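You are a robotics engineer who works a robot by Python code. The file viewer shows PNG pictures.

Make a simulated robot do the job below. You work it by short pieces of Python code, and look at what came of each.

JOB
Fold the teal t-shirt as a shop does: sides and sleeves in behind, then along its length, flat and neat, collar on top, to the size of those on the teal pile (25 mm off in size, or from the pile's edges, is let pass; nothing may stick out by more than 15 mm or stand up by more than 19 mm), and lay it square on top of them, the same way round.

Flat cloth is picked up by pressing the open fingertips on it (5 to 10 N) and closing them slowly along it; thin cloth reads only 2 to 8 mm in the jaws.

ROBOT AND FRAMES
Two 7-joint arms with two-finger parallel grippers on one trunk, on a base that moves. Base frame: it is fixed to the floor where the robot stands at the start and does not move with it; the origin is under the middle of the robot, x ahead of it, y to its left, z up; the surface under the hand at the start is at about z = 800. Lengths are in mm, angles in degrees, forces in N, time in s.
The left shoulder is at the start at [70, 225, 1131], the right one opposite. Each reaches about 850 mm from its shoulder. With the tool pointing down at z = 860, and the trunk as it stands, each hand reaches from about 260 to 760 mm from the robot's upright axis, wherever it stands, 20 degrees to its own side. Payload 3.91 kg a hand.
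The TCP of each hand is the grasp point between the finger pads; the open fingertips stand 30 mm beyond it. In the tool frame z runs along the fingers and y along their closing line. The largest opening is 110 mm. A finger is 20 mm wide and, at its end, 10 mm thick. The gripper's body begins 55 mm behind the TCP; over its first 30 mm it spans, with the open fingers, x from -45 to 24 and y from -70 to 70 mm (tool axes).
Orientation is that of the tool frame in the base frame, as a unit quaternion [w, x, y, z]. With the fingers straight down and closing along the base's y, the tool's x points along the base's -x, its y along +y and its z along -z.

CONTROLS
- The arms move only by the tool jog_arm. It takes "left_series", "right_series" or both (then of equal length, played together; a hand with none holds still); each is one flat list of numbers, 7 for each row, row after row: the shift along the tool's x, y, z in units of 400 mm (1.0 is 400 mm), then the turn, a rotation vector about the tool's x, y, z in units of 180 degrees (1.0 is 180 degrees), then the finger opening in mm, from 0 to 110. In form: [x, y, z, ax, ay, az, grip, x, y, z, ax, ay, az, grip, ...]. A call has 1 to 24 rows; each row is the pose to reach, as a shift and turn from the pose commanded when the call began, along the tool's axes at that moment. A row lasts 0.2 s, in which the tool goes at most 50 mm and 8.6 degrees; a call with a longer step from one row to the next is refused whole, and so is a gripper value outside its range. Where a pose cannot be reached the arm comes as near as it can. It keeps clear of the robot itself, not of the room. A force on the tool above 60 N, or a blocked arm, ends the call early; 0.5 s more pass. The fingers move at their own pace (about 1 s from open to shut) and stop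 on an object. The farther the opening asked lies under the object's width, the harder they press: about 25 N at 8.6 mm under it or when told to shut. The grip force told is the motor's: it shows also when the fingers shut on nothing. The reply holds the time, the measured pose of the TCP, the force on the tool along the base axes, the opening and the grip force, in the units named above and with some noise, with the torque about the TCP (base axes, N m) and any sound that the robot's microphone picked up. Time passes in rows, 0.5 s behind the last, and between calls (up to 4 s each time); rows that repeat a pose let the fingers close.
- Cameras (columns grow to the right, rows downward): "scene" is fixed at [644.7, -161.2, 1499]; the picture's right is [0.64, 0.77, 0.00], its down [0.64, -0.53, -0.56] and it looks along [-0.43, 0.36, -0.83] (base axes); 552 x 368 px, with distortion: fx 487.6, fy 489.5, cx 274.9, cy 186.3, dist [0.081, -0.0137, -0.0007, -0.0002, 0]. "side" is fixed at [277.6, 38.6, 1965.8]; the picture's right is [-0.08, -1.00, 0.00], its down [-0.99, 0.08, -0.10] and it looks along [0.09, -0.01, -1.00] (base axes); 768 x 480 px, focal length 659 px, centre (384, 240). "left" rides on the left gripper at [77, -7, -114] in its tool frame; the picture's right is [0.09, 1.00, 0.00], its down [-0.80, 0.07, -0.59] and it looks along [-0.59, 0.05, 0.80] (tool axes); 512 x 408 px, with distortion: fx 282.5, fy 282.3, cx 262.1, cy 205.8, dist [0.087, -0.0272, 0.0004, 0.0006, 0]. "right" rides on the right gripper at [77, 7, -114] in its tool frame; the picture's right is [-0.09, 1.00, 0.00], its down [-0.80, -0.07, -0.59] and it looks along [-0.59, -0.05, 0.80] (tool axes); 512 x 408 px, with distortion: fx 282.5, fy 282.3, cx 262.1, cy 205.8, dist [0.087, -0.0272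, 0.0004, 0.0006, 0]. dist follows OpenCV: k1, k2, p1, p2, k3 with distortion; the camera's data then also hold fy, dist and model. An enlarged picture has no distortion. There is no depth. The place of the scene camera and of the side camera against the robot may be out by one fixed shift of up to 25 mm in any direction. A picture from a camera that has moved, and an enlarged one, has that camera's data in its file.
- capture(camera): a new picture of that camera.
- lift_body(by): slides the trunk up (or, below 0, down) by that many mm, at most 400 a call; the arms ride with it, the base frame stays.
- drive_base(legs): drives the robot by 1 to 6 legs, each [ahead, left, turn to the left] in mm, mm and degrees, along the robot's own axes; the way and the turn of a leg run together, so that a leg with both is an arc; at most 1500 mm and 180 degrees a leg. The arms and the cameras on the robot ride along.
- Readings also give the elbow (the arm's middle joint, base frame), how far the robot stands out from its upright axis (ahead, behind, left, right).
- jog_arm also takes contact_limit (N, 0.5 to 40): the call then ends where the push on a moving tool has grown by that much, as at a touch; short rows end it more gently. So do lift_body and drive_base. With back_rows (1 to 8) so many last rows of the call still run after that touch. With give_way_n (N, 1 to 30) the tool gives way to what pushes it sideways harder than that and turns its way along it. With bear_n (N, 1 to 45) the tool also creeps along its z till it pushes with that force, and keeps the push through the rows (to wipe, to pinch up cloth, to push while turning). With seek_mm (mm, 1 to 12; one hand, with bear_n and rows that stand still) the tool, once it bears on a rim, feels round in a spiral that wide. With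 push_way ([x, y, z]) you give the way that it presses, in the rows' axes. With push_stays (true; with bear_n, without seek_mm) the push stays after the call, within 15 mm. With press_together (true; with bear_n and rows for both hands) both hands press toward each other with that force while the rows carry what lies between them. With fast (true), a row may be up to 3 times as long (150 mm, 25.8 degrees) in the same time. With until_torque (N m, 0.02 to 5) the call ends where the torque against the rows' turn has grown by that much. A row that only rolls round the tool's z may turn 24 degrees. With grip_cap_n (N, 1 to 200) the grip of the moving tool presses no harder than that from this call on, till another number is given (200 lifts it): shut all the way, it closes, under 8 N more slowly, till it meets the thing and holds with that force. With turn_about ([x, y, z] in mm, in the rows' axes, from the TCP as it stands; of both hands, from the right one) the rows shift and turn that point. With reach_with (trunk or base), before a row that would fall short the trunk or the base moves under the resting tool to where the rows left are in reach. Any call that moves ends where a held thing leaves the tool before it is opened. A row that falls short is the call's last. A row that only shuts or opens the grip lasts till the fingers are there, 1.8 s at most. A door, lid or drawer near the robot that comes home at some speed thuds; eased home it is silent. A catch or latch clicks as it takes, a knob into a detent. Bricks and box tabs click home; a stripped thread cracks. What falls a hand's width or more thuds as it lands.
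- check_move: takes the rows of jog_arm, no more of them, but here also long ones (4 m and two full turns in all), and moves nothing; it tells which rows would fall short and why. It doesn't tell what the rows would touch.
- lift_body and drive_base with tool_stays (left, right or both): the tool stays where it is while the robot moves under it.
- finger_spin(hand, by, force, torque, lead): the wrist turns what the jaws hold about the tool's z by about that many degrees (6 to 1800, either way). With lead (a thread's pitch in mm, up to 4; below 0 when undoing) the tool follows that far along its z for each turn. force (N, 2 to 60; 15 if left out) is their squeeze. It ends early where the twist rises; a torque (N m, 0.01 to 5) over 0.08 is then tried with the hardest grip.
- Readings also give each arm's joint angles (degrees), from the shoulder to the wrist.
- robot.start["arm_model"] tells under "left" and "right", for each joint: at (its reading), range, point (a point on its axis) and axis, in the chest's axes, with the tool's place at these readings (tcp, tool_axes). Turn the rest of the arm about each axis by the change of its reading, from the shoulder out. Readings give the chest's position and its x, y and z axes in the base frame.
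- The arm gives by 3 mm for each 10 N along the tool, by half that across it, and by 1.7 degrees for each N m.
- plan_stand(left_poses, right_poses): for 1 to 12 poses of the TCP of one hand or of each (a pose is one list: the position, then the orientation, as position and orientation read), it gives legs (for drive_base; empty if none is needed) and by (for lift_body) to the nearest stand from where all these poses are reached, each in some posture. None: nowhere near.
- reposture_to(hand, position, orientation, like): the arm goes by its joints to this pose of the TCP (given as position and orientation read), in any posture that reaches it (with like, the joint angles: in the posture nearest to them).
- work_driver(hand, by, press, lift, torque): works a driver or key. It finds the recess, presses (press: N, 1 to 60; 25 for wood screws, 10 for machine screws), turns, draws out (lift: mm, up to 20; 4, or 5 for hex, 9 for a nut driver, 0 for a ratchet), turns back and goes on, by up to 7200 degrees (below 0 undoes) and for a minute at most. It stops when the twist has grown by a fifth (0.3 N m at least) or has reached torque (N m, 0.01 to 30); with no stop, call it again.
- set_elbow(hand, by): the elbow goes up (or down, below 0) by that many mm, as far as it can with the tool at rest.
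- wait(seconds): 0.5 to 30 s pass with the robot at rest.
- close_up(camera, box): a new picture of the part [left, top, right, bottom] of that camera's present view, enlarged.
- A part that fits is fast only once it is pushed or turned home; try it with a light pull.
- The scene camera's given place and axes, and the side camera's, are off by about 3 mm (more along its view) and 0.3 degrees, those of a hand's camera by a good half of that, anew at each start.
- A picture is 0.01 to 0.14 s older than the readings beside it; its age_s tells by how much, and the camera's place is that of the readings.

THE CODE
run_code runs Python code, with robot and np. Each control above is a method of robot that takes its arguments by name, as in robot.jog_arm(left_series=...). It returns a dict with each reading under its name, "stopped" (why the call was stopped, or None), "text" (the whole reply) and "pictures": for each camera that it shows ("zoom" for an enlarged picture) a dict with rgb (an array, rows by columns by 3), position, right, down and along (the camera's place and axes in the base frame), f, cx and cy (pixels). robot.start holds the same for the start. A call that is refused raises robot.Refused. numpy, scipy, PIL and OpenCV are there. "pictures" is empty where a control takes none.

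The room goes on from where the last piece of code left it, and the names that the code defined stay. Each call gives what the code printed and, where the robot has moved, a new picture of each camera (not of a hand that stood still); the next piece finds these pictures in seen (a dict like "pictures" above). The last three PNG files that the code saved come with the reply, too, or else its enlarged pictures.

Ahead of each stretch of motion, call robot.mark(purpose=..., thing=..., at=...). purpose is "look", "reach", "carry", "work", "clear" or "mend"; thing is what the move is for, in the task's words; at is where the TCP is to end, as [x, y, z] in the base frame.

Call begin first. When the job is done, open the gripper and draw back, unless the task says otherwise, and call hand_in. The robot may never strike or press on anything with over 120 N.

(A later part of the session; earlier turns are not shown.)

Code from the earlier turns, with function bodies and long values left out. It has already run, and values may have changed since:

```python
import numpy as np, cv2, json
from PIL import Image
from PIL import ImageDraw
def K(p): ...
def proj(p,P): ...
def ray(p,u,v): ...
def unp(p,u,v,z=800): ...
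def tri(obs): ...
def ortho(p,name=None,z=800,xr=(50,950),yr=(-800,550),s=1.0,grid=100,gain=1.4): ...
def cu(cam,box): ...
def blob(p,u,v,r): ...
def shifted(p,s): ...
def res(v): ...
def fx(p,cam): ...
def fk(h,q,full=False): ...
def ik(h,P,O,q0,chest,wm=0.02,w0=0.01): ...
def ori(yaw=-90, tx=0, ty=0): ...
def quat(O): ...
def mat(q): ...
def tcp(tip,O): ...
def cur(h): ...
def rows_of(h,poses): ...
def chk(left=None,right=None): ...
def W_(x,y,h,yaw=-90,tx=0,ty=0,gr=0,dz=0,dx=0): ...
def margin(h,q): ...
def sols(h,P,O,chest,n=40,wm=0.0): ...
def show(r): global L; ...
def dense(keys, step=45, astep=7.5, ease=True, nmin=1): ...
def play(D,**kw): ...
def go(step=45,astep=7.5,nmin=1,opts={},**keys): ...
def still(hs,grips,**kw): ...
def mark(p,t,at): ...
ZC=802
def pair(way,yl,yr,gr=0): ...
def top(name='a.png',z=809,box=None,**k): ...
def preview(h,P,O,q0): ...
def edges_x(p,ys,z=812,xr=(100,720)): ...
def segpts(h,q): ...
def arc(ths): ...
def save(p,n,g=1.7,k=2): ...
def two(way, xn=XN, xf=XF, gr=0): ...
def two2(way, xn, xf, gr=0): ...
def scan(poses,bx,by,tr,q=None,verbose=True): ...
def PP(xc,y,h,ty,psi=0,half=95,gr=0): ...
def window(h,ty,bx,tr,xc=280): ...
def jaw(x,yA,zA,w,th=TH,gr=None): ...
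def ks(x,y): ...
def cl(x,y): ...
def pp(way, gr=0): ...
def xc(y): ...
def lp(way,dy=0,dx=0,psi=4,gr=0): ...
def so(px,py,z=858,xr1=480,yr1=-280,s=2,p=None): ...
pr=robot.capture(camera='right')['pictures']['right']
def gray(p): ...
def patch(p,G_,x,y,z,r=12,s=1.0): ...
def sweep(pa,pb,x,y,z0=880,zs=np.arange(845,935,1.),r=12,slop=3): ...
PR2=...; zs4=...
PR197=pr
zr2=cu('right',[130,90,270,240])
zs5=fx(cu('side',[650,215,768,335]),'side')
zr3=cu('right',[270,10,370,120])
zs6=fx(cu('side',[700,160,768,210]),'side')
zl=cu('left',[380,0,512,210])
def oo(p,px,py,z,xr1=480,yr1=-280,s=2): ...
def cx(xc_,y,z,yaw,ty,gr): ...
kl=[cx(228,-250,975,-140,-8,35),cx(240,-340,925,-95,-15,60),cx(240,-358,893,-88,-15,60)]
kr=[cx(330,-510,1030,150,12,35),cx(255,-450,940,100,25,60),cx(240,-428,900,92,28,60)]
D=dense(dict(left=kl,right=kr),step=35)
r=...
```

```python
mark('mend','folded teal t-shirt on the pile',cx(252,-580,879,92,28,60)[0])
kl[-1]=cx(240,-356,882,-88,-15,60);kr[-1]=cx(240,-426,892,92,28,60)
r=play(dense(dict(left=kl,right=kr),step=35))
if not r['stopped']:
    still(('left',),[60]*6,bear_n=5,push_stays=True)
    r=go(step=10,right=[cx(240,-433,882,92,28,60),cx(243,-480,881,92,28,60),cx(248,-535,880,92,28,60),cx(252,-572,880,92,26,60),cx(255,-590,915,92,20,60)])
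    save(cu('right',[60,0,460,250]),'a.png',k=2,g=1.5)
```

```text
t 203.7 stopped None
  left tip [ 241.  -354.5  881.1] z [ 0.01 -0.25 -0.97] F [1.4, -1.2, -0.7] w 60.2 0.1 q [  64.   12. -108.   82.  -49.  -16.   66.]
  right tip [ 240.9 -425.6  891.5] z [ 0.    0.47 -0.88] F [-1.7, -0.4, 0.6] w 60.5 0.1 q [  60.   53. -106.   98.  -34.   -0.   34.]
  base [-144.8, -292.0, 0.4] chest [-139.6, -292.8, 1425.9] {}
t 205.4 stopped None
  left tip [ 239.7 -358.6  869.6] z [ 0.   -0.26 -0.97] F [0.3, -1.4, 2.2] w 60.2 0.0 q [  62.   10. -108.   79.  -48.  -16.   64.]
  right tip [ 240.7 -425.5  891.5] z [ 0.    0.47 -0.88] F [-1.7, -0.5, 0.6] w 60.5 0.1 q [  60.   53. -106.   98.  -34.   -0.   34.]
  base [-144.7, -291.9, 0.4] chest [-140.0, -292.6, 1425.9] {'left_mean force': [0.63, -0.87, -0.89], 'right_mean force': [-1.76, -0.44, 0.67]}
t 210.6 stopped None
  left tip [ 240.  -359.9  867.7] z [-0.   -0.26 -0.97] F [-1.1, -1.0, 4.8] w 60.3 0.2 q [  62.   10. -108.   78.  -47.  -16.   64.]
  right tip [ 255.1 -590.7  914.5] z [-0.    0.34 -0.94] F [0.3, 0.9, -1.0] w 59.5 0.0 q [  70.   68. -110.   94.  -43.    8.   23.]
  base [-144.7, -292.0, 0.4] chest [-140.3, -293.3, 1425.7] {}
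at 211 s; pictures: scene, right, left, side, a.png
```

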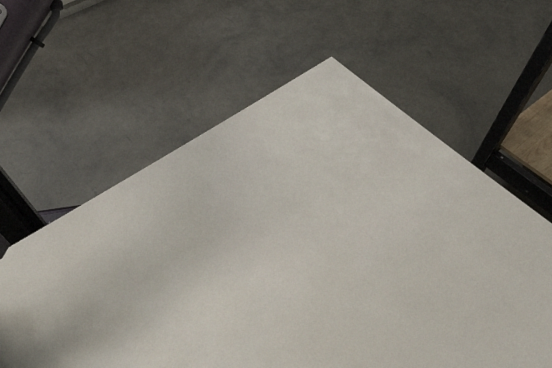

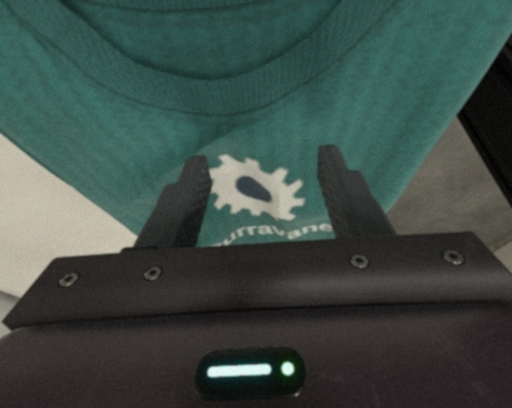

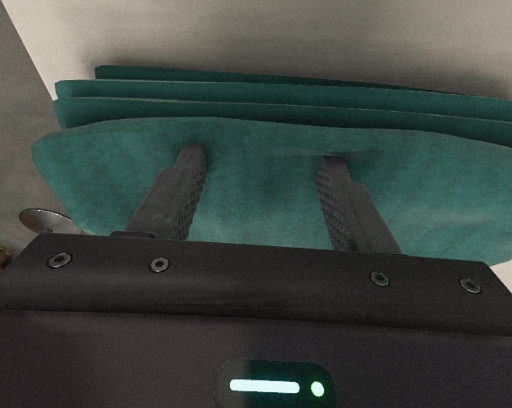

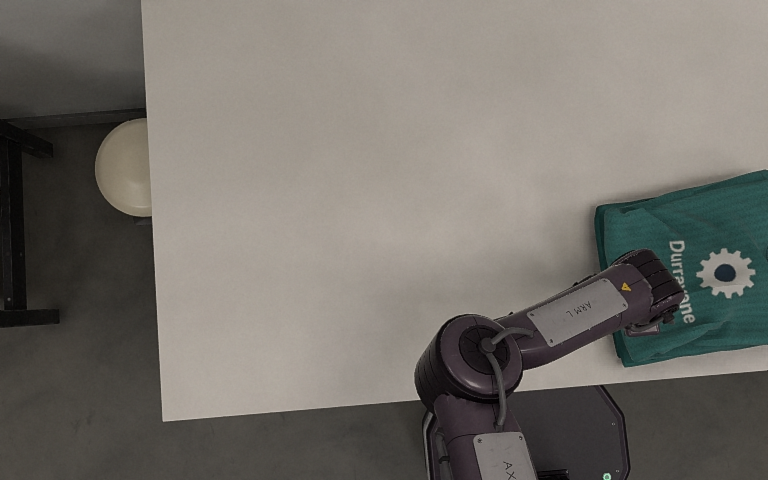

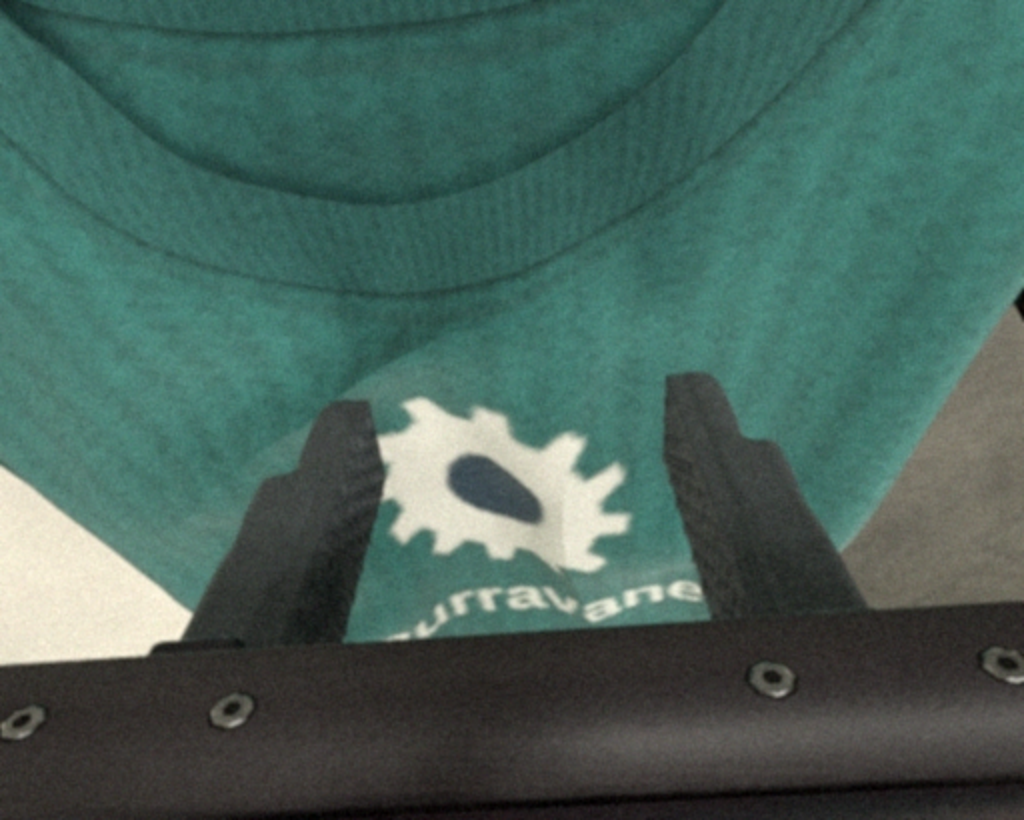

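```python
zs4=fx(cu('side',[590,150,768,380]),'side');ortho(zs4,'a.png',z=878,xr=(80,480),yr=(-660,-280),s=2,grid=50,gain=1.8)
zr=cu('right',[170,110,350,250]);save(zr,'b.png',k=2,g=1.5)
zs5=fx(cu('side',[655,225,768,335]),'side');save(zs5,'c.png',k=1.4,g=1.7)
for x,y in ((292,-448),(265,-448),(245,-450),(215,-455),(195,-457),(302,-500),(302,-528),(285,-550),(262,-560),(238,-550),(222,-530),(222,-503),(238,-483),(262,-475),(285,-482),(262,-515)):
    print((x,y),sweep(zs5,zr,x,y,878,r=9,zs=np.arange(860,920,1.)))
```

```text
(292, -448) (0.75, array([ 292., -448.,  877.]))
(265, -448) (0.96, array([ 265., -449.,  876.]))
(245, -450) (0.5, array([ 245., -450.,  877.]))
(215, -455) (0.94, array([ 215., -454.,  881.]))
(195, -457) (0.88, array([ 195., -456.,  881.]))
(302, -500) (0.9, array([ 302., -499.,  880.]))
(302, -528) (0.83, array([ 302., -522.,  890.]))
(285, -550) (0.95, array([ 285., -551.,  877.]))
(262, -560) (0.78, array([ 262., -556.,  886.]))
(238, -550) (0.84, array([ 238., -543.,  890.]))
(222, -530) (0.91, array([ 222., -524.,  889.]))
(222, -503) (0.77, array([ 223., -496.,  891.]))
(238, -483) (0.46, array([ 238., -477.,  890.]))
(262, -475) (0.85, array([ 262., -476.,  876.]))
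(285, -482) (0.9, array([ 285., -483.,  876.]))
(262, -515) (0.38, array([ 262., -502.,  904.]))
at 211 s; pictures: a.png, b.png, c.png
```

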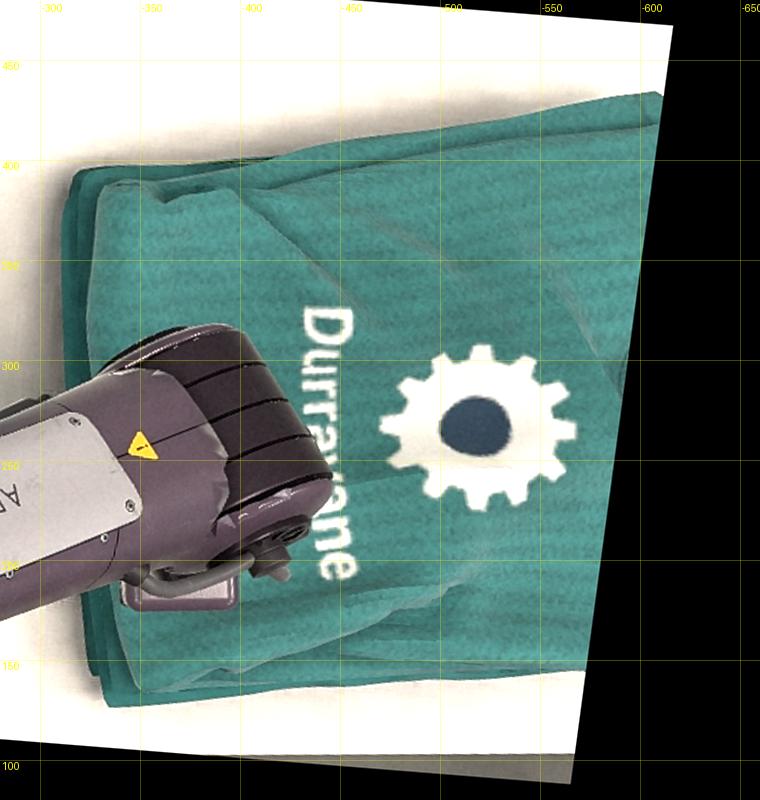

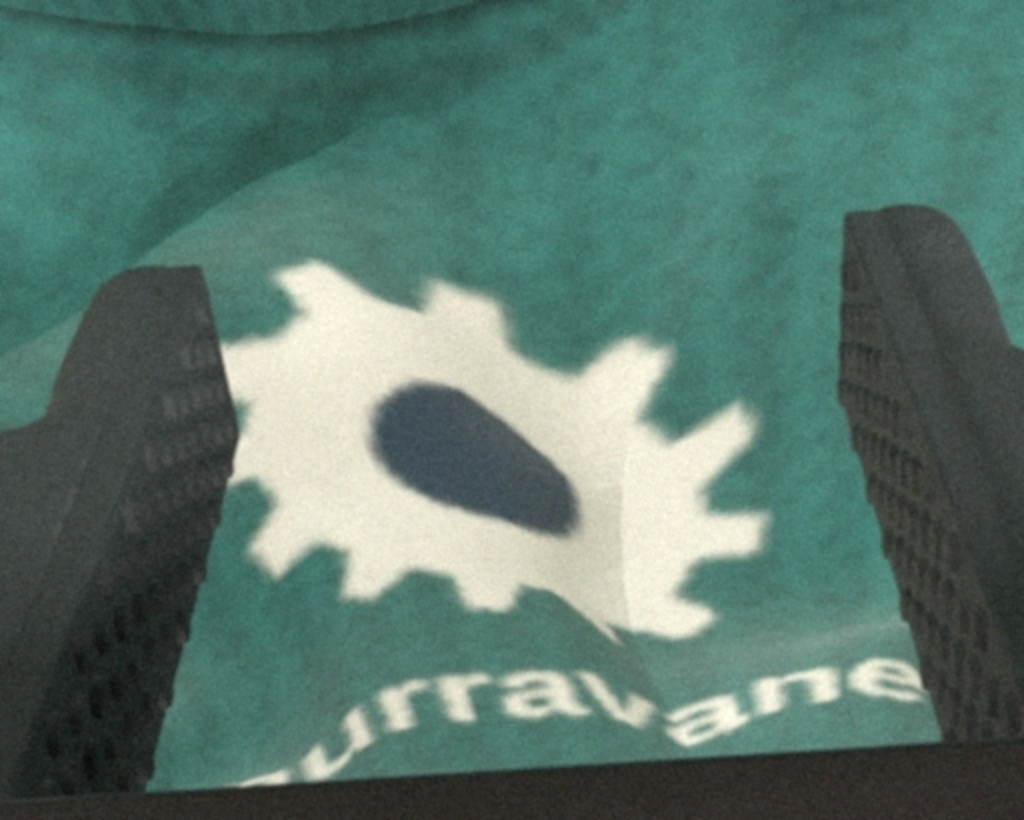

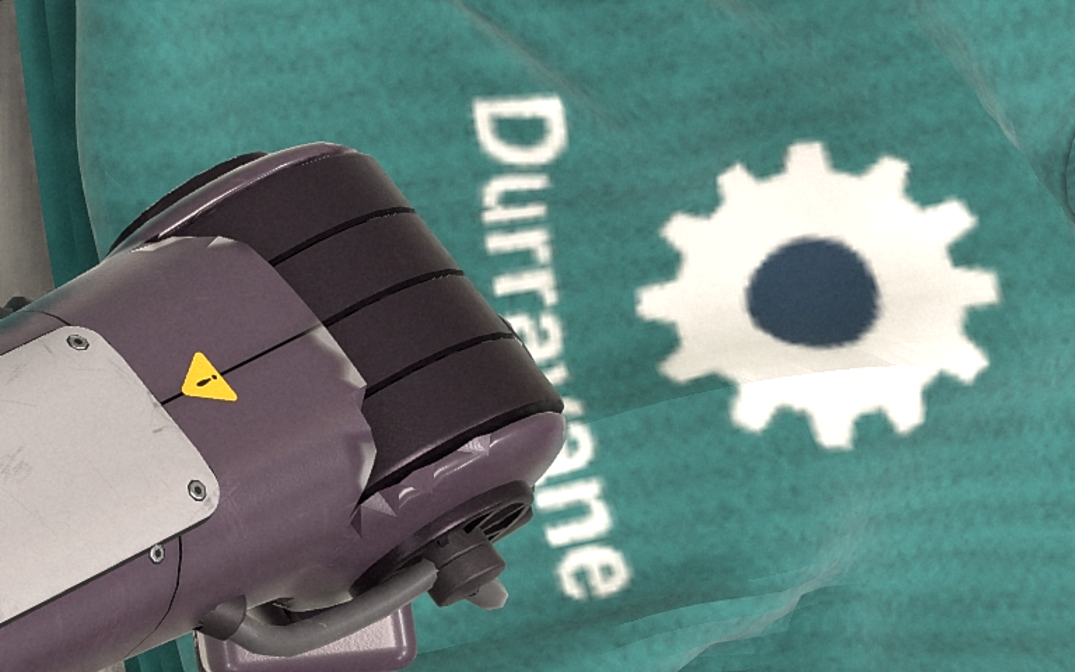

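```python
import matplotlib;matplotlib.use('Agg');import matplotlib.pyplot as plt
from scipy.ndimage import gaussian_filter as gf
def teal(p):
    c=cv2.GaussianBlur(p['rgb'].astype(np.float32),(0,0),2);m=((c[...,1]-c[...,0])/(c[...,1]+1)>0.2)|(c.mean(2)>135)
    return cv2.morphologyEx(m.astype(np.uint8),cv2.MORPH_CLOSE,np.ones((5,5),np.uint8)).astype(np.float32)
def hmap(As,Bs,xr=(120,440),yr=(-710,-320),zs=np.arange(850,912,1.),win=7,sh=(0,0)):
    xs=np.arange(xr[1],xr[0],-1.);ys=np.arange(yr[1],yr[0],-1.);X,Y=np.meshgrid(xs,ys,indexing='ij')
    pre=lambda ps:[(p,np.log(cv2.GaussianBlur(gray(p),(0,0),0.9)+5),teal(p)) for p in ps]
    As,Bs=pre(As),pre(Bs)
    def warp(ps,z,d):
        I=np.zeros_like(X,dtype=np.float32);M=np.zeros_like(I)
        for p,G_,T in ps:
            uv=proj(p,np.stack([X+d[0],Y+d[1],np.full_like(X,z)],-1)).astype(np.float32)
            i=cv2.remap(G_,uv[...,0],uv[...,1],cv2.INTER_LINEAR,borderMode=cv2.BORDER_REPLICATE);m=cv2.remap(T,uv[...,0],uv[...,1],cv2.INTER_LINEAR)>0.9
            i=cv2.GaussianBlur(i,(0,0),1.0)-cv2.GaussianBlur(i,(0,0),4.0);m=cv2.erode(m.astype(np.uint8),np.ones((5,5),np.uint8))>0
            new=m&(M==0);I[new]=i[new];M[new]=1
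        return np.clip(I,-.08,.08),M
    Sx=[]
    for z in zs:
        a,ma=warp(As,z,(0,0));b,mb=warp(Bs,z,sh);m=ma*mb;g_=lambda v:cv2.GaussianBlur(v,(0,0),win)
        n=g_(a*b*m)/np.sqrt(g_(a*a*m)*g_(b*b*m)+1e-12);Sx.append(np.where(g_(m)>0.55,n,-1))
    Sx=np.array(Sx);return zs[Sx.argmax(0)],Sx.max(0),(yr[1],yr[0],xr[0],xr[1])
def best_shift(As,Bs,**k):
    o=[(float(np.mean(np.maximum(hmap(As,Bs,sh=(dx,0),zs=np.arange(860,900,2.),**k)[1],0))),dx) for dx in(-3,-1.5,0,1.5,3)];print(np.round(o,3).tolist());return (max(o)[1],0)
def plot(H,Sc,ext,name,th=0.45):
    plt.figure(figsize=(11,8));plt.imshow(np.where(Sc>th,H,np.nan),extent=ext,cmap='turbo',vmin=860,vmax=900);plt.colorbar();plt.grid(alpha=.4);plt.tight_layout();plt.savefig(name,dpi=90);plt.close()
def tiles(cam,boxes): return [fx(cu(cam,b),cam) for b in boxes]
SA=tiles('side',[[590,165,768,276],[590,260,768,371]])
RB=tiles('right',[[130,90,390,250],[0,0,280,223],[232,0,512,223]])
sh=best_shift(SA,RB);H,Sc,ext=hmap(SA,RB,sh=sh);plot(H,Sc,ext,'a.png')
```

```text
Traceback (most recent call last):
  File "code73", line 2, in <module>
    import matplotlib;matplotlib.use('Agg');import matplotlib.pyplot as plt
    ^^^^^^^^^^^^^^^^^
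ModuleNotFoundError: No module named 'matplotlib'
at 211 s; pictures: none, as the robot has not moved
```

```python
def teal(p):
    c=cv2.GaussianBlur(p['rgb'].astype(np.float32),(0,0),2);m=((c[...,1]-c[...,0])/(c[...,1]+1)>0.2)|(c.mean(2)>125)
    return cv2.morphologyEx(m.astype(np.uint8),cv2.MORPH_CLOSE,np.ones((5,5),np.uint8)).astype(np.float32)
def hmap(As,Bs,xr=(120,440),yr=(-710,-320),zs=np.arange(850,912,1.),win=7,sh=(0,0)):
    xs=np.arange(xr[1],xr[0],-1.);ys=np.arange(yr[1],yr[0],-1.);X,Y=np.meshgrid(xs,ys,indexing='ij')
    pre=lambda ps:[(p,np.log(cv2.GaussianBlur(gray(p),(0,0),0.9)+5),teal(p)) for p in ps]
    As,Bs=pre(As),pre(Bs)
    def warp(ps,z,d):
        I=np.zeros_like(X,dtype=np.float32);M=np.zeros_like(I)
        for p,G_,T in ps:
            uv=proj(p,np.stack([X+d[0],Y+d[1],np.full_like(X,z)],-1)).astype(np.float32)
            i=cv2.remap(G_,uv[...,0],uv[...,1],cv2.INTER_LINEAR,borderMode=cv2.BORDER_REPLICATE);m=cv2.remap(T,uv[...,0],uv[...,1],cv2.INTER_LINEAR)>0.9
            i=cv2.GaussianBlur(i,(0,0),1.0)-cv2.GaussianBlur(i,(0,0),4.0);m=cv2.erode(m.astype(np.uint8),np.ones((5,5),np.uint8))>0
            new=m&(M==0);I[new]=i[new];M[new]=1
        return np.clip(I,-.06,.06),M
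    Sx=[]
    for z in zs:
        a,ma=warp(As,z,(0,0));b,mb=warp(Bs,z,sh);m=ma*mb;g_=lambda v:cv2.GaussianBlur(v,(0,0),win)
        n=g_(a*b*m)/np.sqrt(g_(a*a*m)*g_(b*b*m)+1e-12);Sx.append(np.where(g_(m)>0.55,n,-1))
    Sx=np.array(Sx);return zs[Sx.argmax(0)],Sx.max(0),(yr[1],yr[0],xr[0],xr[1])
def best_shift(As,Bs,**k):
    o=[(float(np.mean(np.maximum(hmap(As,Bs,sh=(dx,0),zs=np.arange(860,900,2.),**k)[1],0))),dx) for dx in(-3,-1.5,0,1.5,3)];print(np.round(o,3).tolist());return (max(o)[1],0)
def plot(H,Sc,ext,name,th=0.45,k=2.5):
    c=cv2.applyColorMap(np.clip((H-860)/40*255,0,255).astype(np.uint8),cv2.COLORMAP_TURBO)[...,::-1].copy();c[Sc<th]=40
    I=Image.fromarray(c).resize((int(c.shape[1]*k),int(c.shape[0]*k)),0);Dw=ImageDraw.Draw(I)
    for i in range(10,H.shape[0],20):
        for j in range(10,H.shape[1],20):
            if Sc[i,j]>th: Dw.text((j*k-6,i*k-5),str(int(H[i,j]-800)),fill=(0,0,0))
    for i in range(10,H.shape[0],40): Dw.text((0,i*k-5),str(int(ext[3]-i)),fill=(255,255,255))
    for j in range(10,H.shape[1],40): Dw.text((j*k-10,0),str(int(ext[0]-j)),fill=(255,255,255))
    I.save(name)
def tiles(cam,boxes): return [fx(cu(cam,b),cam) for b in boxes]
SA=tiles('side',[[590,165,768,276],[590,260,768,371]])
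RB=tiles('right',[[130,90,390,250],[0,0,280,223],[232,0,512,223]])
sh=best_shift(SA,RB);H,Sc,ext=hmap(SA,RB,sh=sh);plot(H,Sc,ext,'a.png')
```

```text
[[0.121, -3.0], [0.131, -1.5], [0.131, 0.0], [0.117, 1.5], [0.105, 3.0]]
at 211 s; pictures: a.png
```

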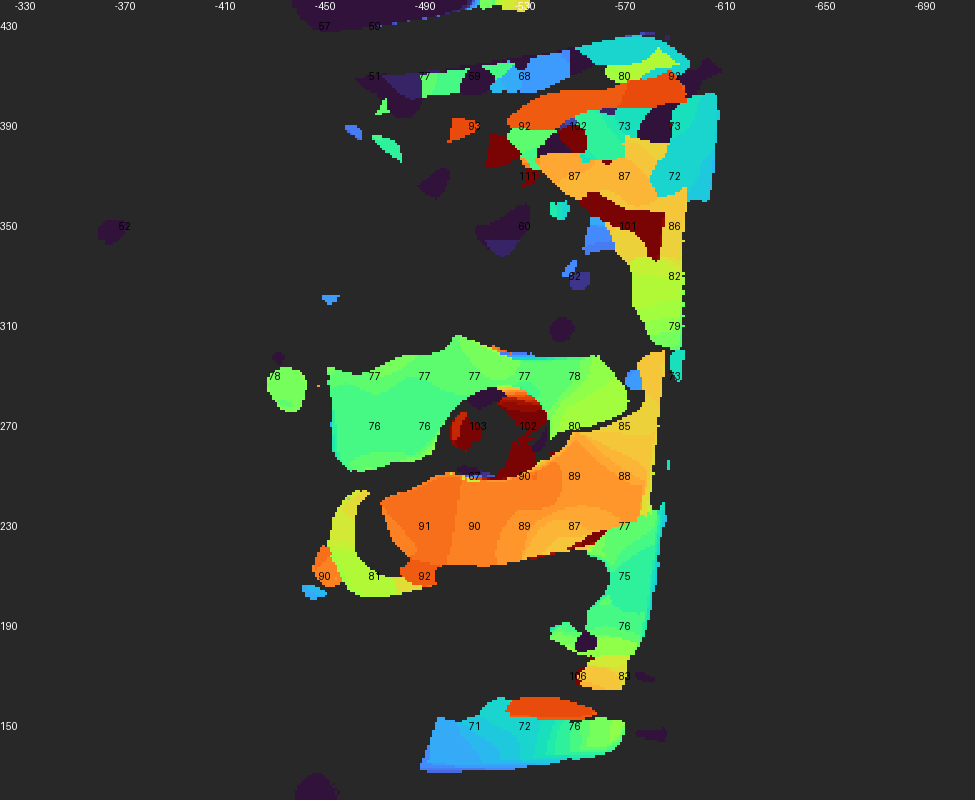

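```python
def Wz(x,y,z,yaw,tx,ty,gr): return W_(x,y,z-ZC,yaw,tx,ty,gr=gr)
kl=[Wz(232,-354,898,-88,0,-17,40),Wz(175,-390,908,-88,0,-20,10),Wz(161,-398,884,-88,0,-20,6)]
kr=[Wz(235,-560,925,92,-8,18,40),Wz(192,-495,920,92,-20,14,12),Wz(182,-481,897,92,-24,12,6)]
st1=[Wz(188,-480,884,92,-24,12,6),Wz(230,-480,883,92,-24,12,6),Wz(290,-480,880,92,-24,12,6),Wz(385,-478,879,92,-22,12,6),Wz(402,-482,905,92,-18,12,6)]
D=dense(dict(left=kl,right=kr),step=18,astep=5)
r=chk(D['left']+[kl[-1]]*5,D['right']+st1)
if 'every row' in r['text']:
    mark('mend','folded teal t-shirt on the pile',st1[-2][0])
    r=play(D)
    if not r['stopped']:
        still(('left',),[6]*8,bear_n=5,push_stays=True)
        go(step=12,right=st1)
        zs4=fx(cu('side',[590,150,768,380]),'side');ortho(zs4,'a.png',z=878,xr=(80,480),yr=(-660,-280),s=2,grid=50,gain=1.8)
```

```text
right hand would fall short: row 14 (row 14: joint 3 at its end (1 is at the shoulder); short by 8.0 mm and 0.0 degrees; another posture of the arm reaches the last pose; with reach_with the robot looks for a place from which the rows are in reach)
at 211 s; pictures: scene, side
```

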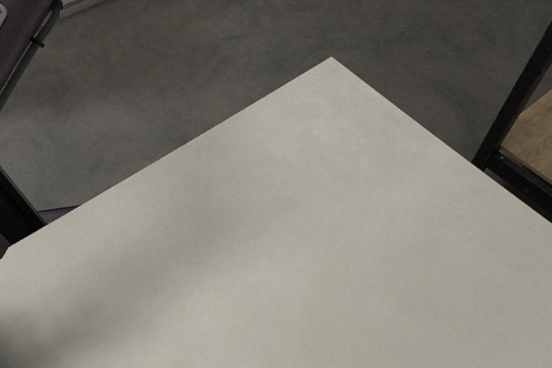

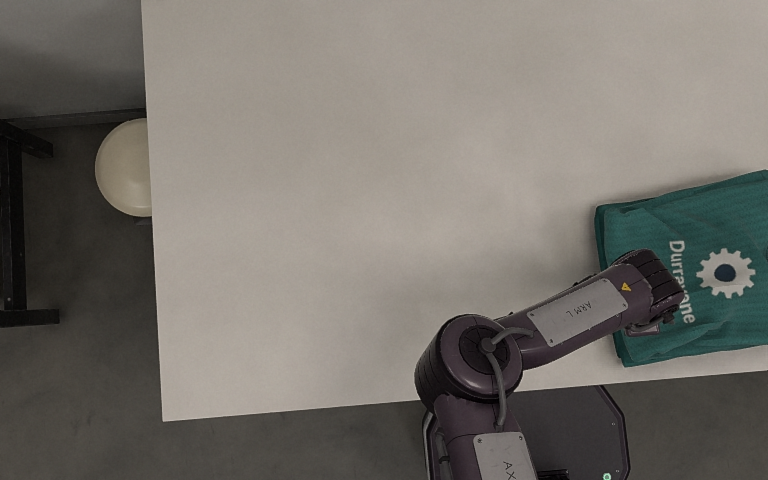

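```python
st1=[Wz(188,-480,884,92,-23,12,6),Wz(230,-480,883,92,-17,12,6),Wz(290,-480,880,92,-8,12,6),Wz(385,-478,878,92,4,12,6),Wz(402,-482,905,92,6,12,6)]
r=chk(D['left']+[kl[-1]]*5,D['right']+st1)
if 'every row' in r['text']:
    mark('mend','folded teal t-shirt on the pile',st1[-2][0])
    r=play(D)
    if not r['stopped']:
        still(('left',),[6]*8,bear_n=5,push_stays=True)
        r=go(step=12,right=st1);print([l for l in r['text'].split('\n') if 'reach' in l])
        zs4=fx(cu('side',[590,150,768,380]),'side');ortho(zs4,'a.png',z=878,xr=(80,480),yr=(-660,-280),s=2,grid=50,gain=1.8)
```

```text
every row is in reach
t 213.5 stopped None
  left tip [ 161.8 -396.9  881.4] z [ 0.   -0.34 -0.94] F [-0.7, 1.0, -0.4] w 5.0 0.1 q [  58.   11. -109.   90.  -43.  -25.   69.]
  right tip [ 182.7 -480.4  897. ] z [-0.4   0.21 -0.89] F [-2.9, 1.7, 0.7] w 6.0 0.2 q [  67.   44. -109.   89.  -63.    9.   44.]
  base [-144.7, -292.0, 0.4] chest [-139.5, -292.6, 1426.8] {}
t 215.4 stopped None
  left tip [ 161.6 -399.   873.9] z [ 0.   -0.34 -0.94] F [0.1, 0.7, 2.5] w 5.0 0.0 q [  58.   10. -109.   89.  -42.  -25.   68.]
  right tip [ 182.6 -480.6  897. ] z [-0.4   0.21 -0.89] F [-3.0, 1.7, 0.7] w 6.0 0.0 q [  67.   44. -109.   89.  -63.    9.   44.]
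  base [-144.7, -292.0, 0.4] chest [-139.7, -292.6, 1426.9] {'left_mean force': [-0.23, 0.97, 0.78], 'right_mean force': [-2.95, 1.67, 0.7]}
t 220.1 stopped None
  left tip [ 161.6 -400.4  871.6] z [ 0.   -0.34 -0.94] F [-1.1, 2.3, 4.1] w 5.0 0.1 q [  57.   10. -109.   88.  -42.  -25.   68.]
  right tip [ 401.6 -482.3  904.8] z [ 0.1   0.21 -0.97] F [-1.5, -0.7, -0.5] w 6.0 0.0 q [  72.   37. -108.   72.  -47.    1.   33.]
  base [-144.7, -292.0, 0.4] chest [-139.5, -292.2, 1425.5] {}
[]
at 220 s; pictures: scene, right, left, side, a.png
```

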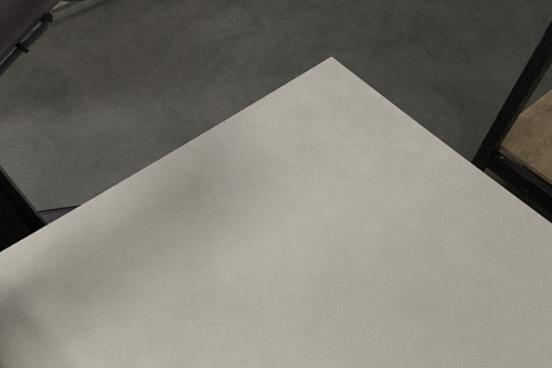

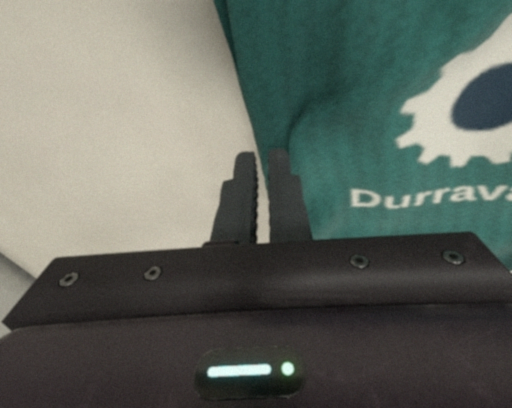

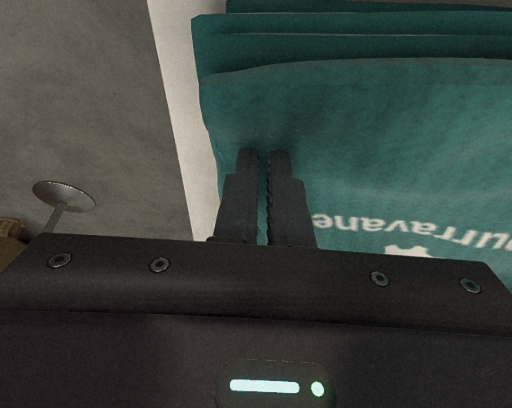

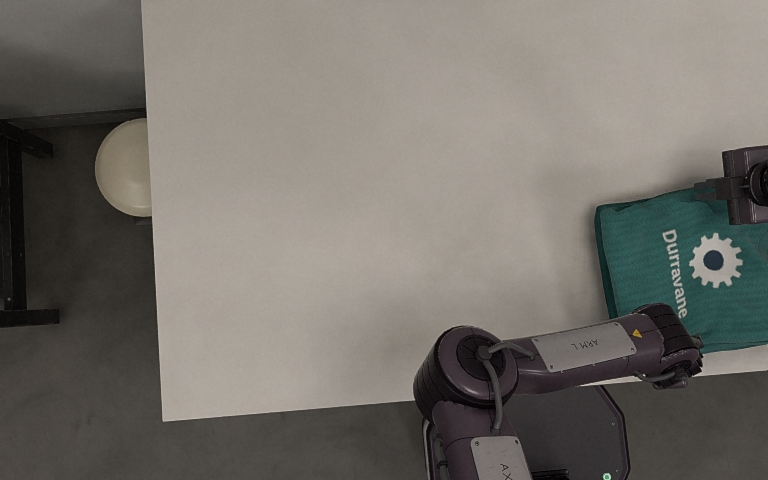

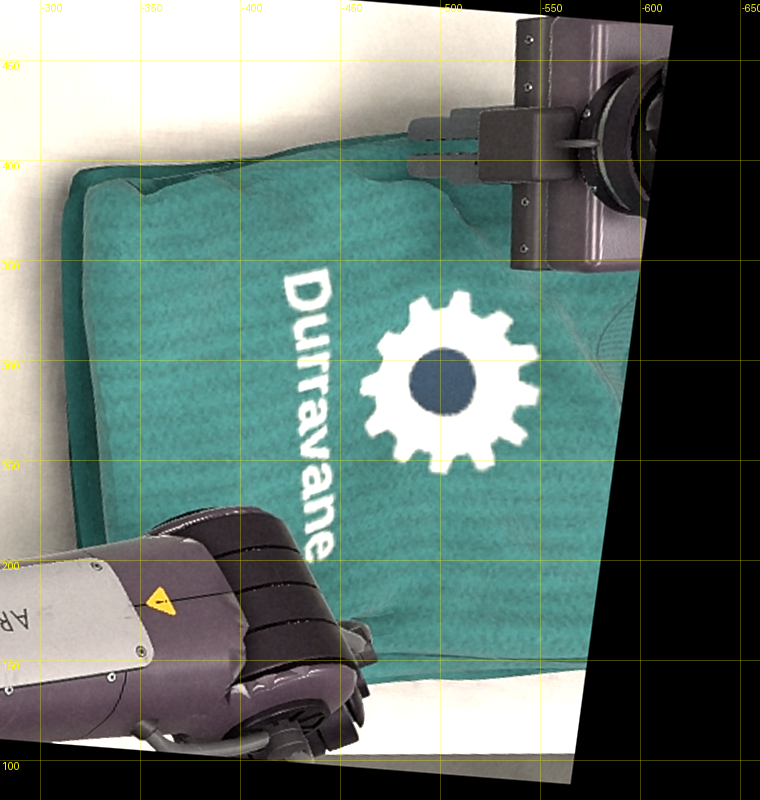

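```python
kl=[Wz(165,-385,905,-88,0,-20,6),Wz(220,-300,985,-88,0,-15,6),Wz(255,-235,1020,-88,0,-12,6)]
kr=[Wz(398,-500,935,92,5,10,6),Wz(345,-600,1005,93,2,6,6),Wz(300,-665,1045,94,0,4,6)]
D=dense(dict(left=kl,right=kr),step=30,astep=5);r=chk(D['left'],D['right'])
if 'every row' in r['text']:
    mark('look','folded teal t-shirt on the pile',kr[-1][0]);play(D)
    PR3=robot.capture(camera='right')['pictures']['right'];PL3=robot.capture(camera='left')['pictures']['left']
    zr=cu('right',[90,0,430,250]);save(zr,'a.png',k=2,g=1.5);zl=cu('left',[90,0,430,250]);save(zl,'b.png',k=2,g=1.7)
    ortho(PR3,'c.png',z=872,xr=(80,480),yr=(-780,-280),s=2,grid=50,gain=1.4)
```

```text
every row is in reach
t 223.2 stopped None
  left tip [ 254.3 -235.6 1017.6] z [-0.   -0.21 -0.98] F [1.1, -0.2, -0.2] w 5.0 0.0 q [ 78.  36. -99. 109. -66. -11.  71.]
  right tip [ 299.6 -664.3 1045.2] z [ 0.    0.07 -1.  ] F [-0.1, 1.4, 0.7] w 6.0 0.0 q [  92.   71. -108.   99.  -71.    1.   24.]
  base [-144.7, -292.0, 0.4] chest [-139.5, -292.6, 1425.9] {}
at 223 s; pictures: scene, right, left, side, a.png, b.png, c.png
```

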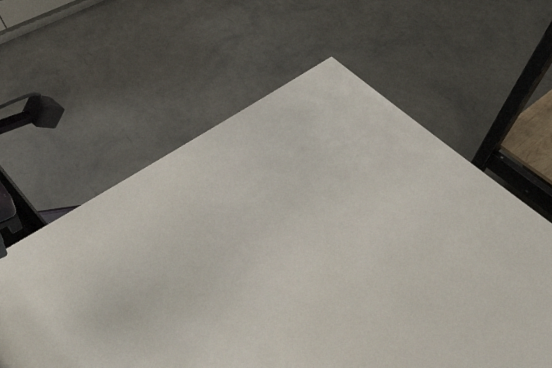

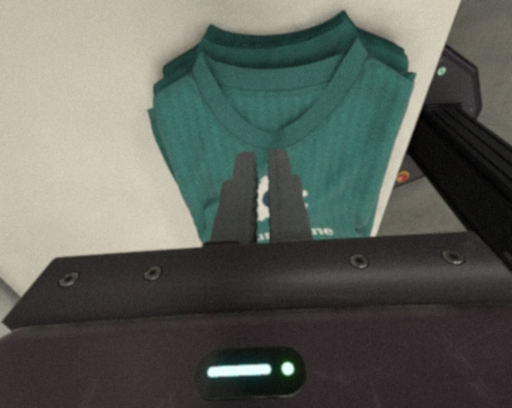

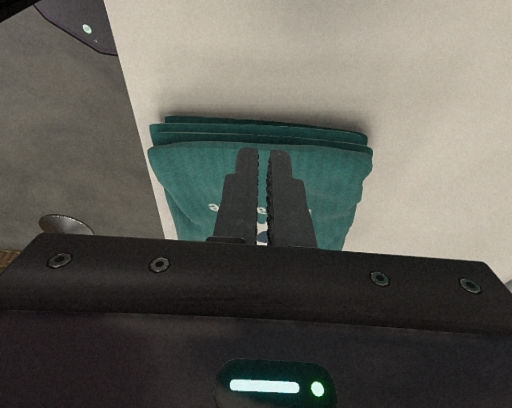

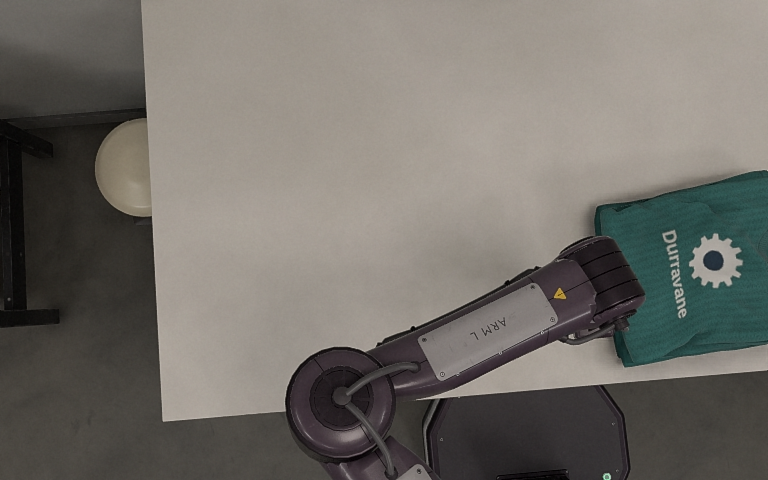

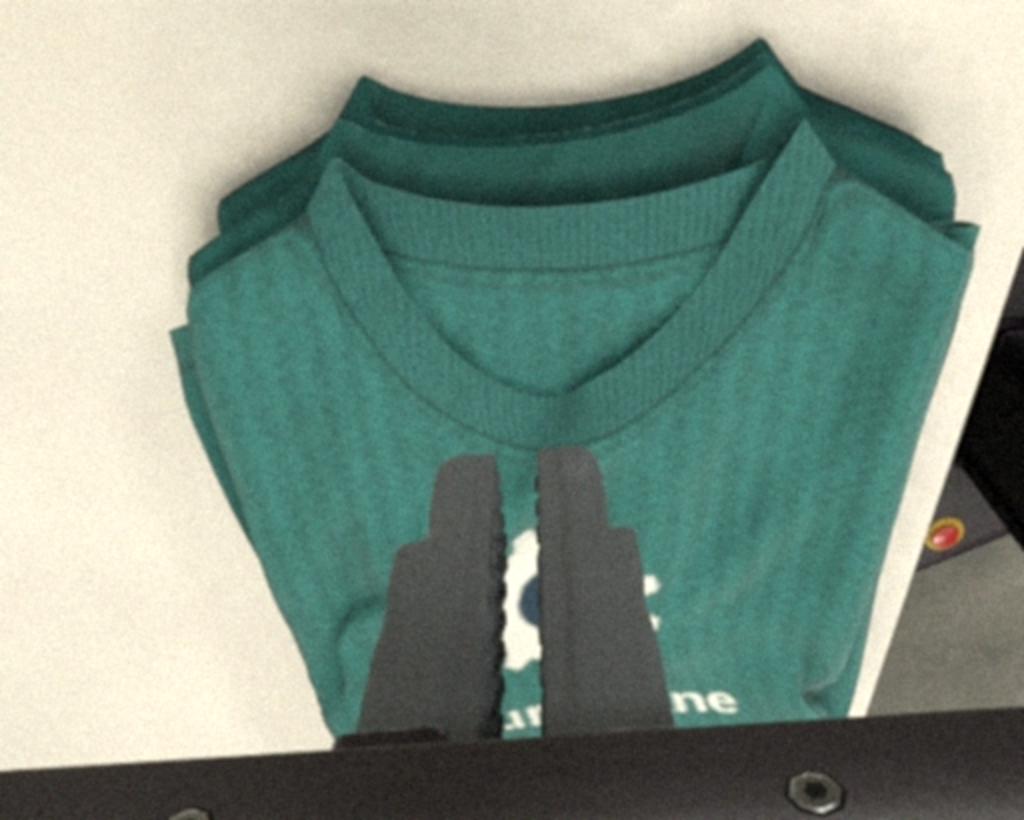

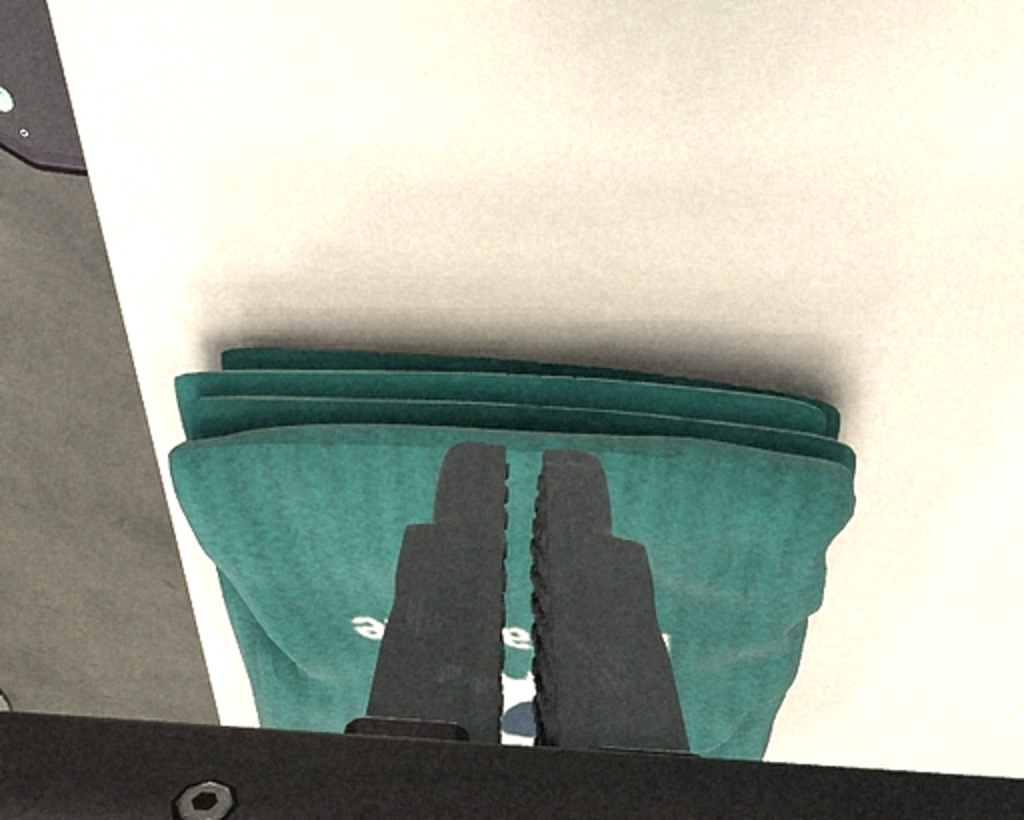

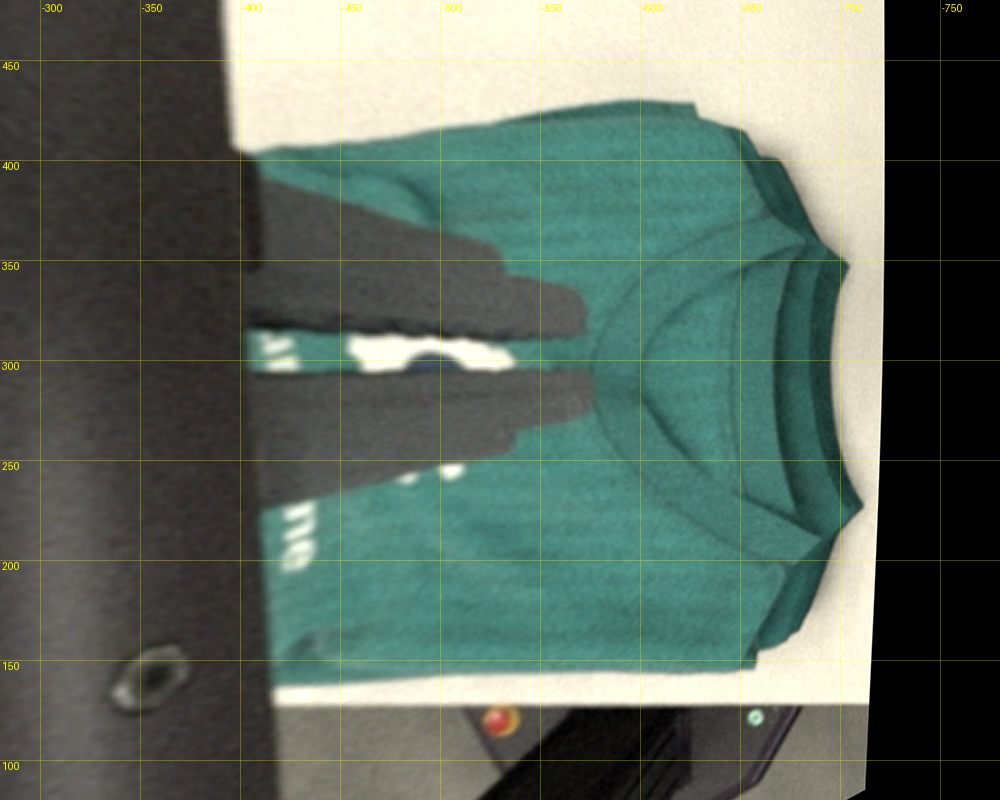

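```python
SA=tiles('side',[[600,165,768,270],[600,262,768,367]])
RB=tiles('right',[[140,40,290,160],[270,40,420,160],[150,130,290,245],[280,130,420,245]])
LB=tiles('left',[[140,130,260,245],[265,130,385,245]])
H,Sc,ext=hmap(SA,RB,sh=(-1,0),win=6);plot(H,Sc,ext,'a.png',th=0.5)
H2,Sc2,ext=hmap(SA,LB,sh=(0,0),win=6);plot(H2,Sc2,ext,'b.png',th=0.5)
zs4=fx(cu('side',[590,150,768,380]),'side');ortho(zs4,'c.png',z=875,xr=(110,450),yr=(-630,-300),s=2.8,grid=50,gain=2.0);
```

```text
at 223 s; pictures: a.png, b.png, c.png
```

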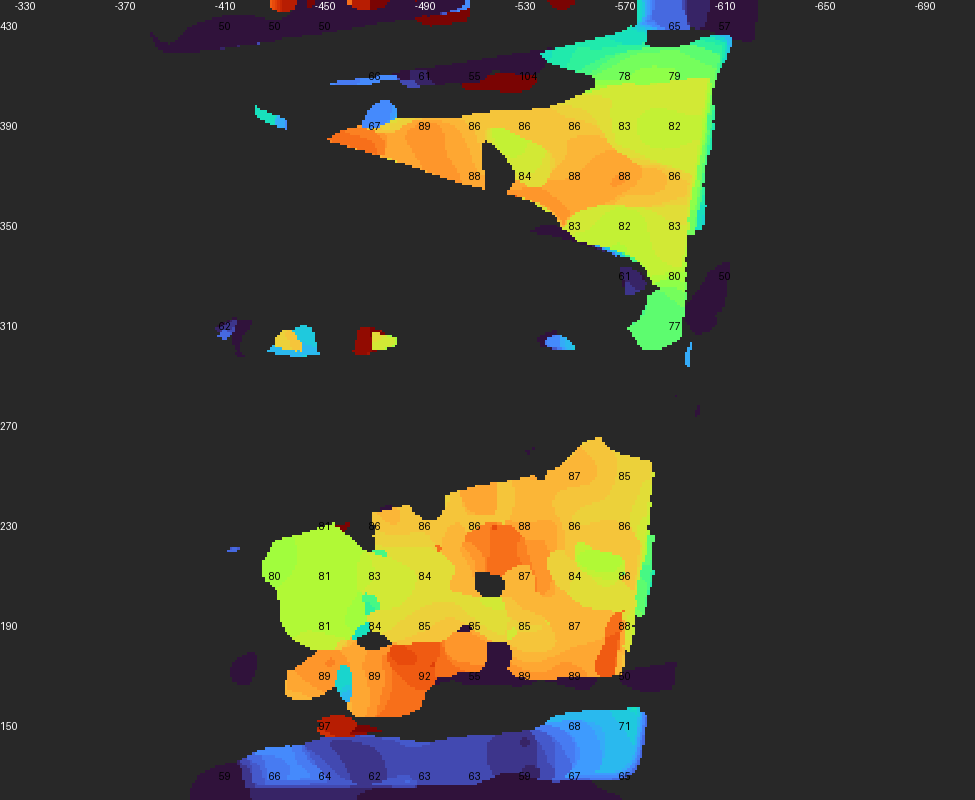

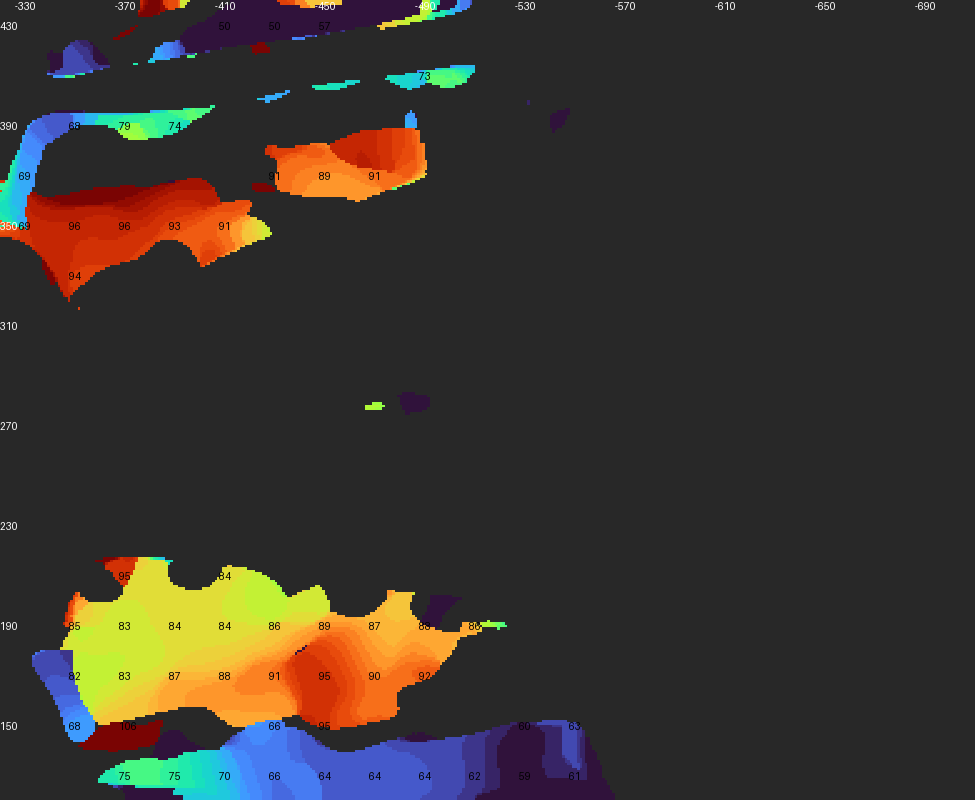

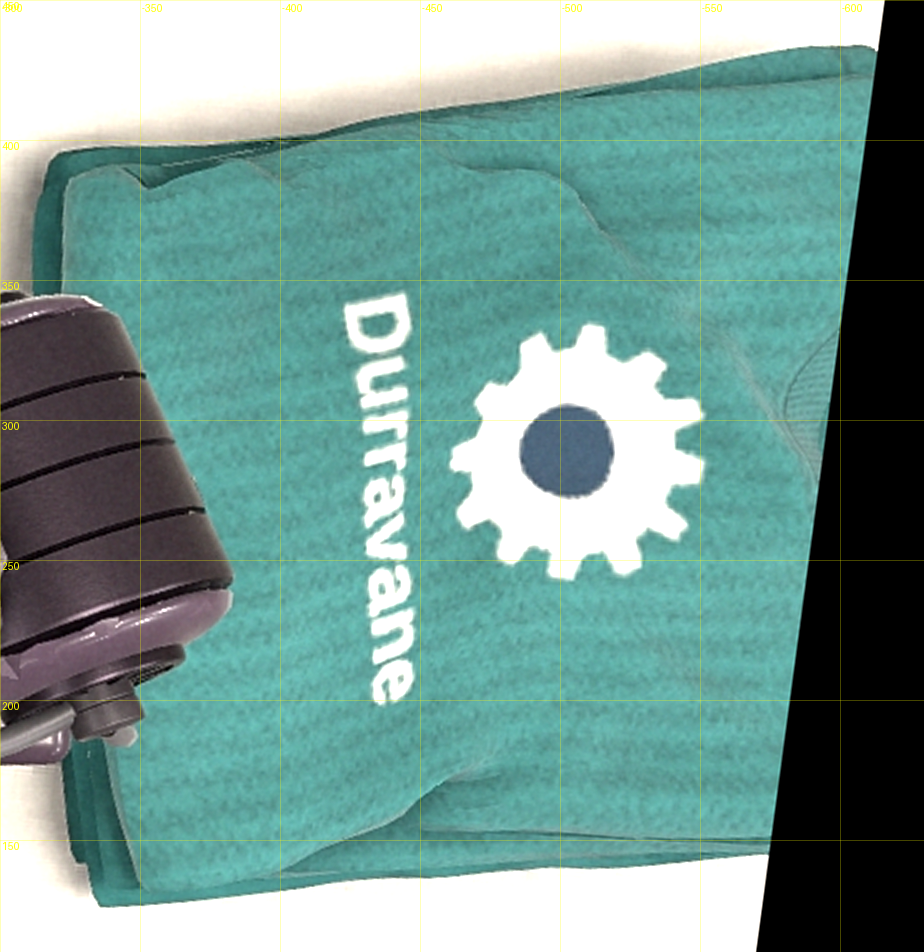

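```python
k0=[Wz(400,-635,1045,94,0,2,6),Wz(466,-602,1040,94,0,0,6)]
push=[Wz(466,-601,862,94,0,0,6),Wz(455,-602,858.5,94,0,0,6),Wz(428,-604,858.5,94,0,0,6)]
back=[Wz(448,-600,861,94,0,0,6),Wz(450,-585,900,94,0,0,6)]
up=lambda ks,dz:[(P+[0,0,dz],O,g_) for P,O,g_ in ks]
r=chk(right=k0+up(push+back,140))
if 'every row' in r['text']:
    mark('mend','hem corner of the teal t-shirt',push[-1][0])
    go(step=35,right=k0)
    show(robot.lift_body(by=-140))
    go(step=14,right=push[:2])
    save(cu('right',[130,20,420,250]),'a.png',k=2,g=1.5)
```

```text
every row is in reach
t 225.0 stopped None
  left tip [ 253.7 -235.6 1017.8] z [-0.   -0.21 -0.98] F [0.8, -1.1, 0.1] w 5.0 0.1 q [  79.   36. -100.  109.  -66.  -10.   72.]
  right tip [ 466.1 -601.9 1040.4] z [ 0. -0. -1.] F [0.5, 1.1, 1.7] w 6.0 0.1 q [  90.   33. -111.   54.  -72.   12.   19.]
  base [-144.8, -291.9, 0.4] chest [-138.6, -292.1, 1423.2] {}
t 227.3 stopped None
  left tip [ 254.  -234.9  878.3] z [-0.   -0.21 -0.98] F [0.1, -1.5, 1.6] w 5.0 0.1 q [  78.   36. -100.  109.  -65.  -10.   71.]
  right tip [ 466.6 -601.5  901. ] z [ 0. -0. -1.] F [-0.3, 0.7, 1.1] w 6.0 0.1 q [  89.   32. -111.   53.  -72.   12.   19.]
  base [-144.7, -292.0, 0.4] chest [-139.2, -291.7, 1286.1] {}
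t 228.8 stopped None
  left tip [ 254.1 -235.2  877.7] z [-0.   -0.21 -0.98] F [0.4, -1.2, 1.5] w 5.0 0.1 q [  78.   36. -100.  109.  -65.  -10.   71.]
  right tip [ 454.8 -601.9  857.3] z [-0. -0. -1.] F [0.9, 1.1, 1.3] w 6.0 0.0 q [  85.   33. -110.   54.  -68.   10.   20.]
  base [-144.7, -292.0, 0.4] chest [-139.2, -291.9, 1286.1] {}
at 229 s; pictures: scene, right, left, side, a.png
```

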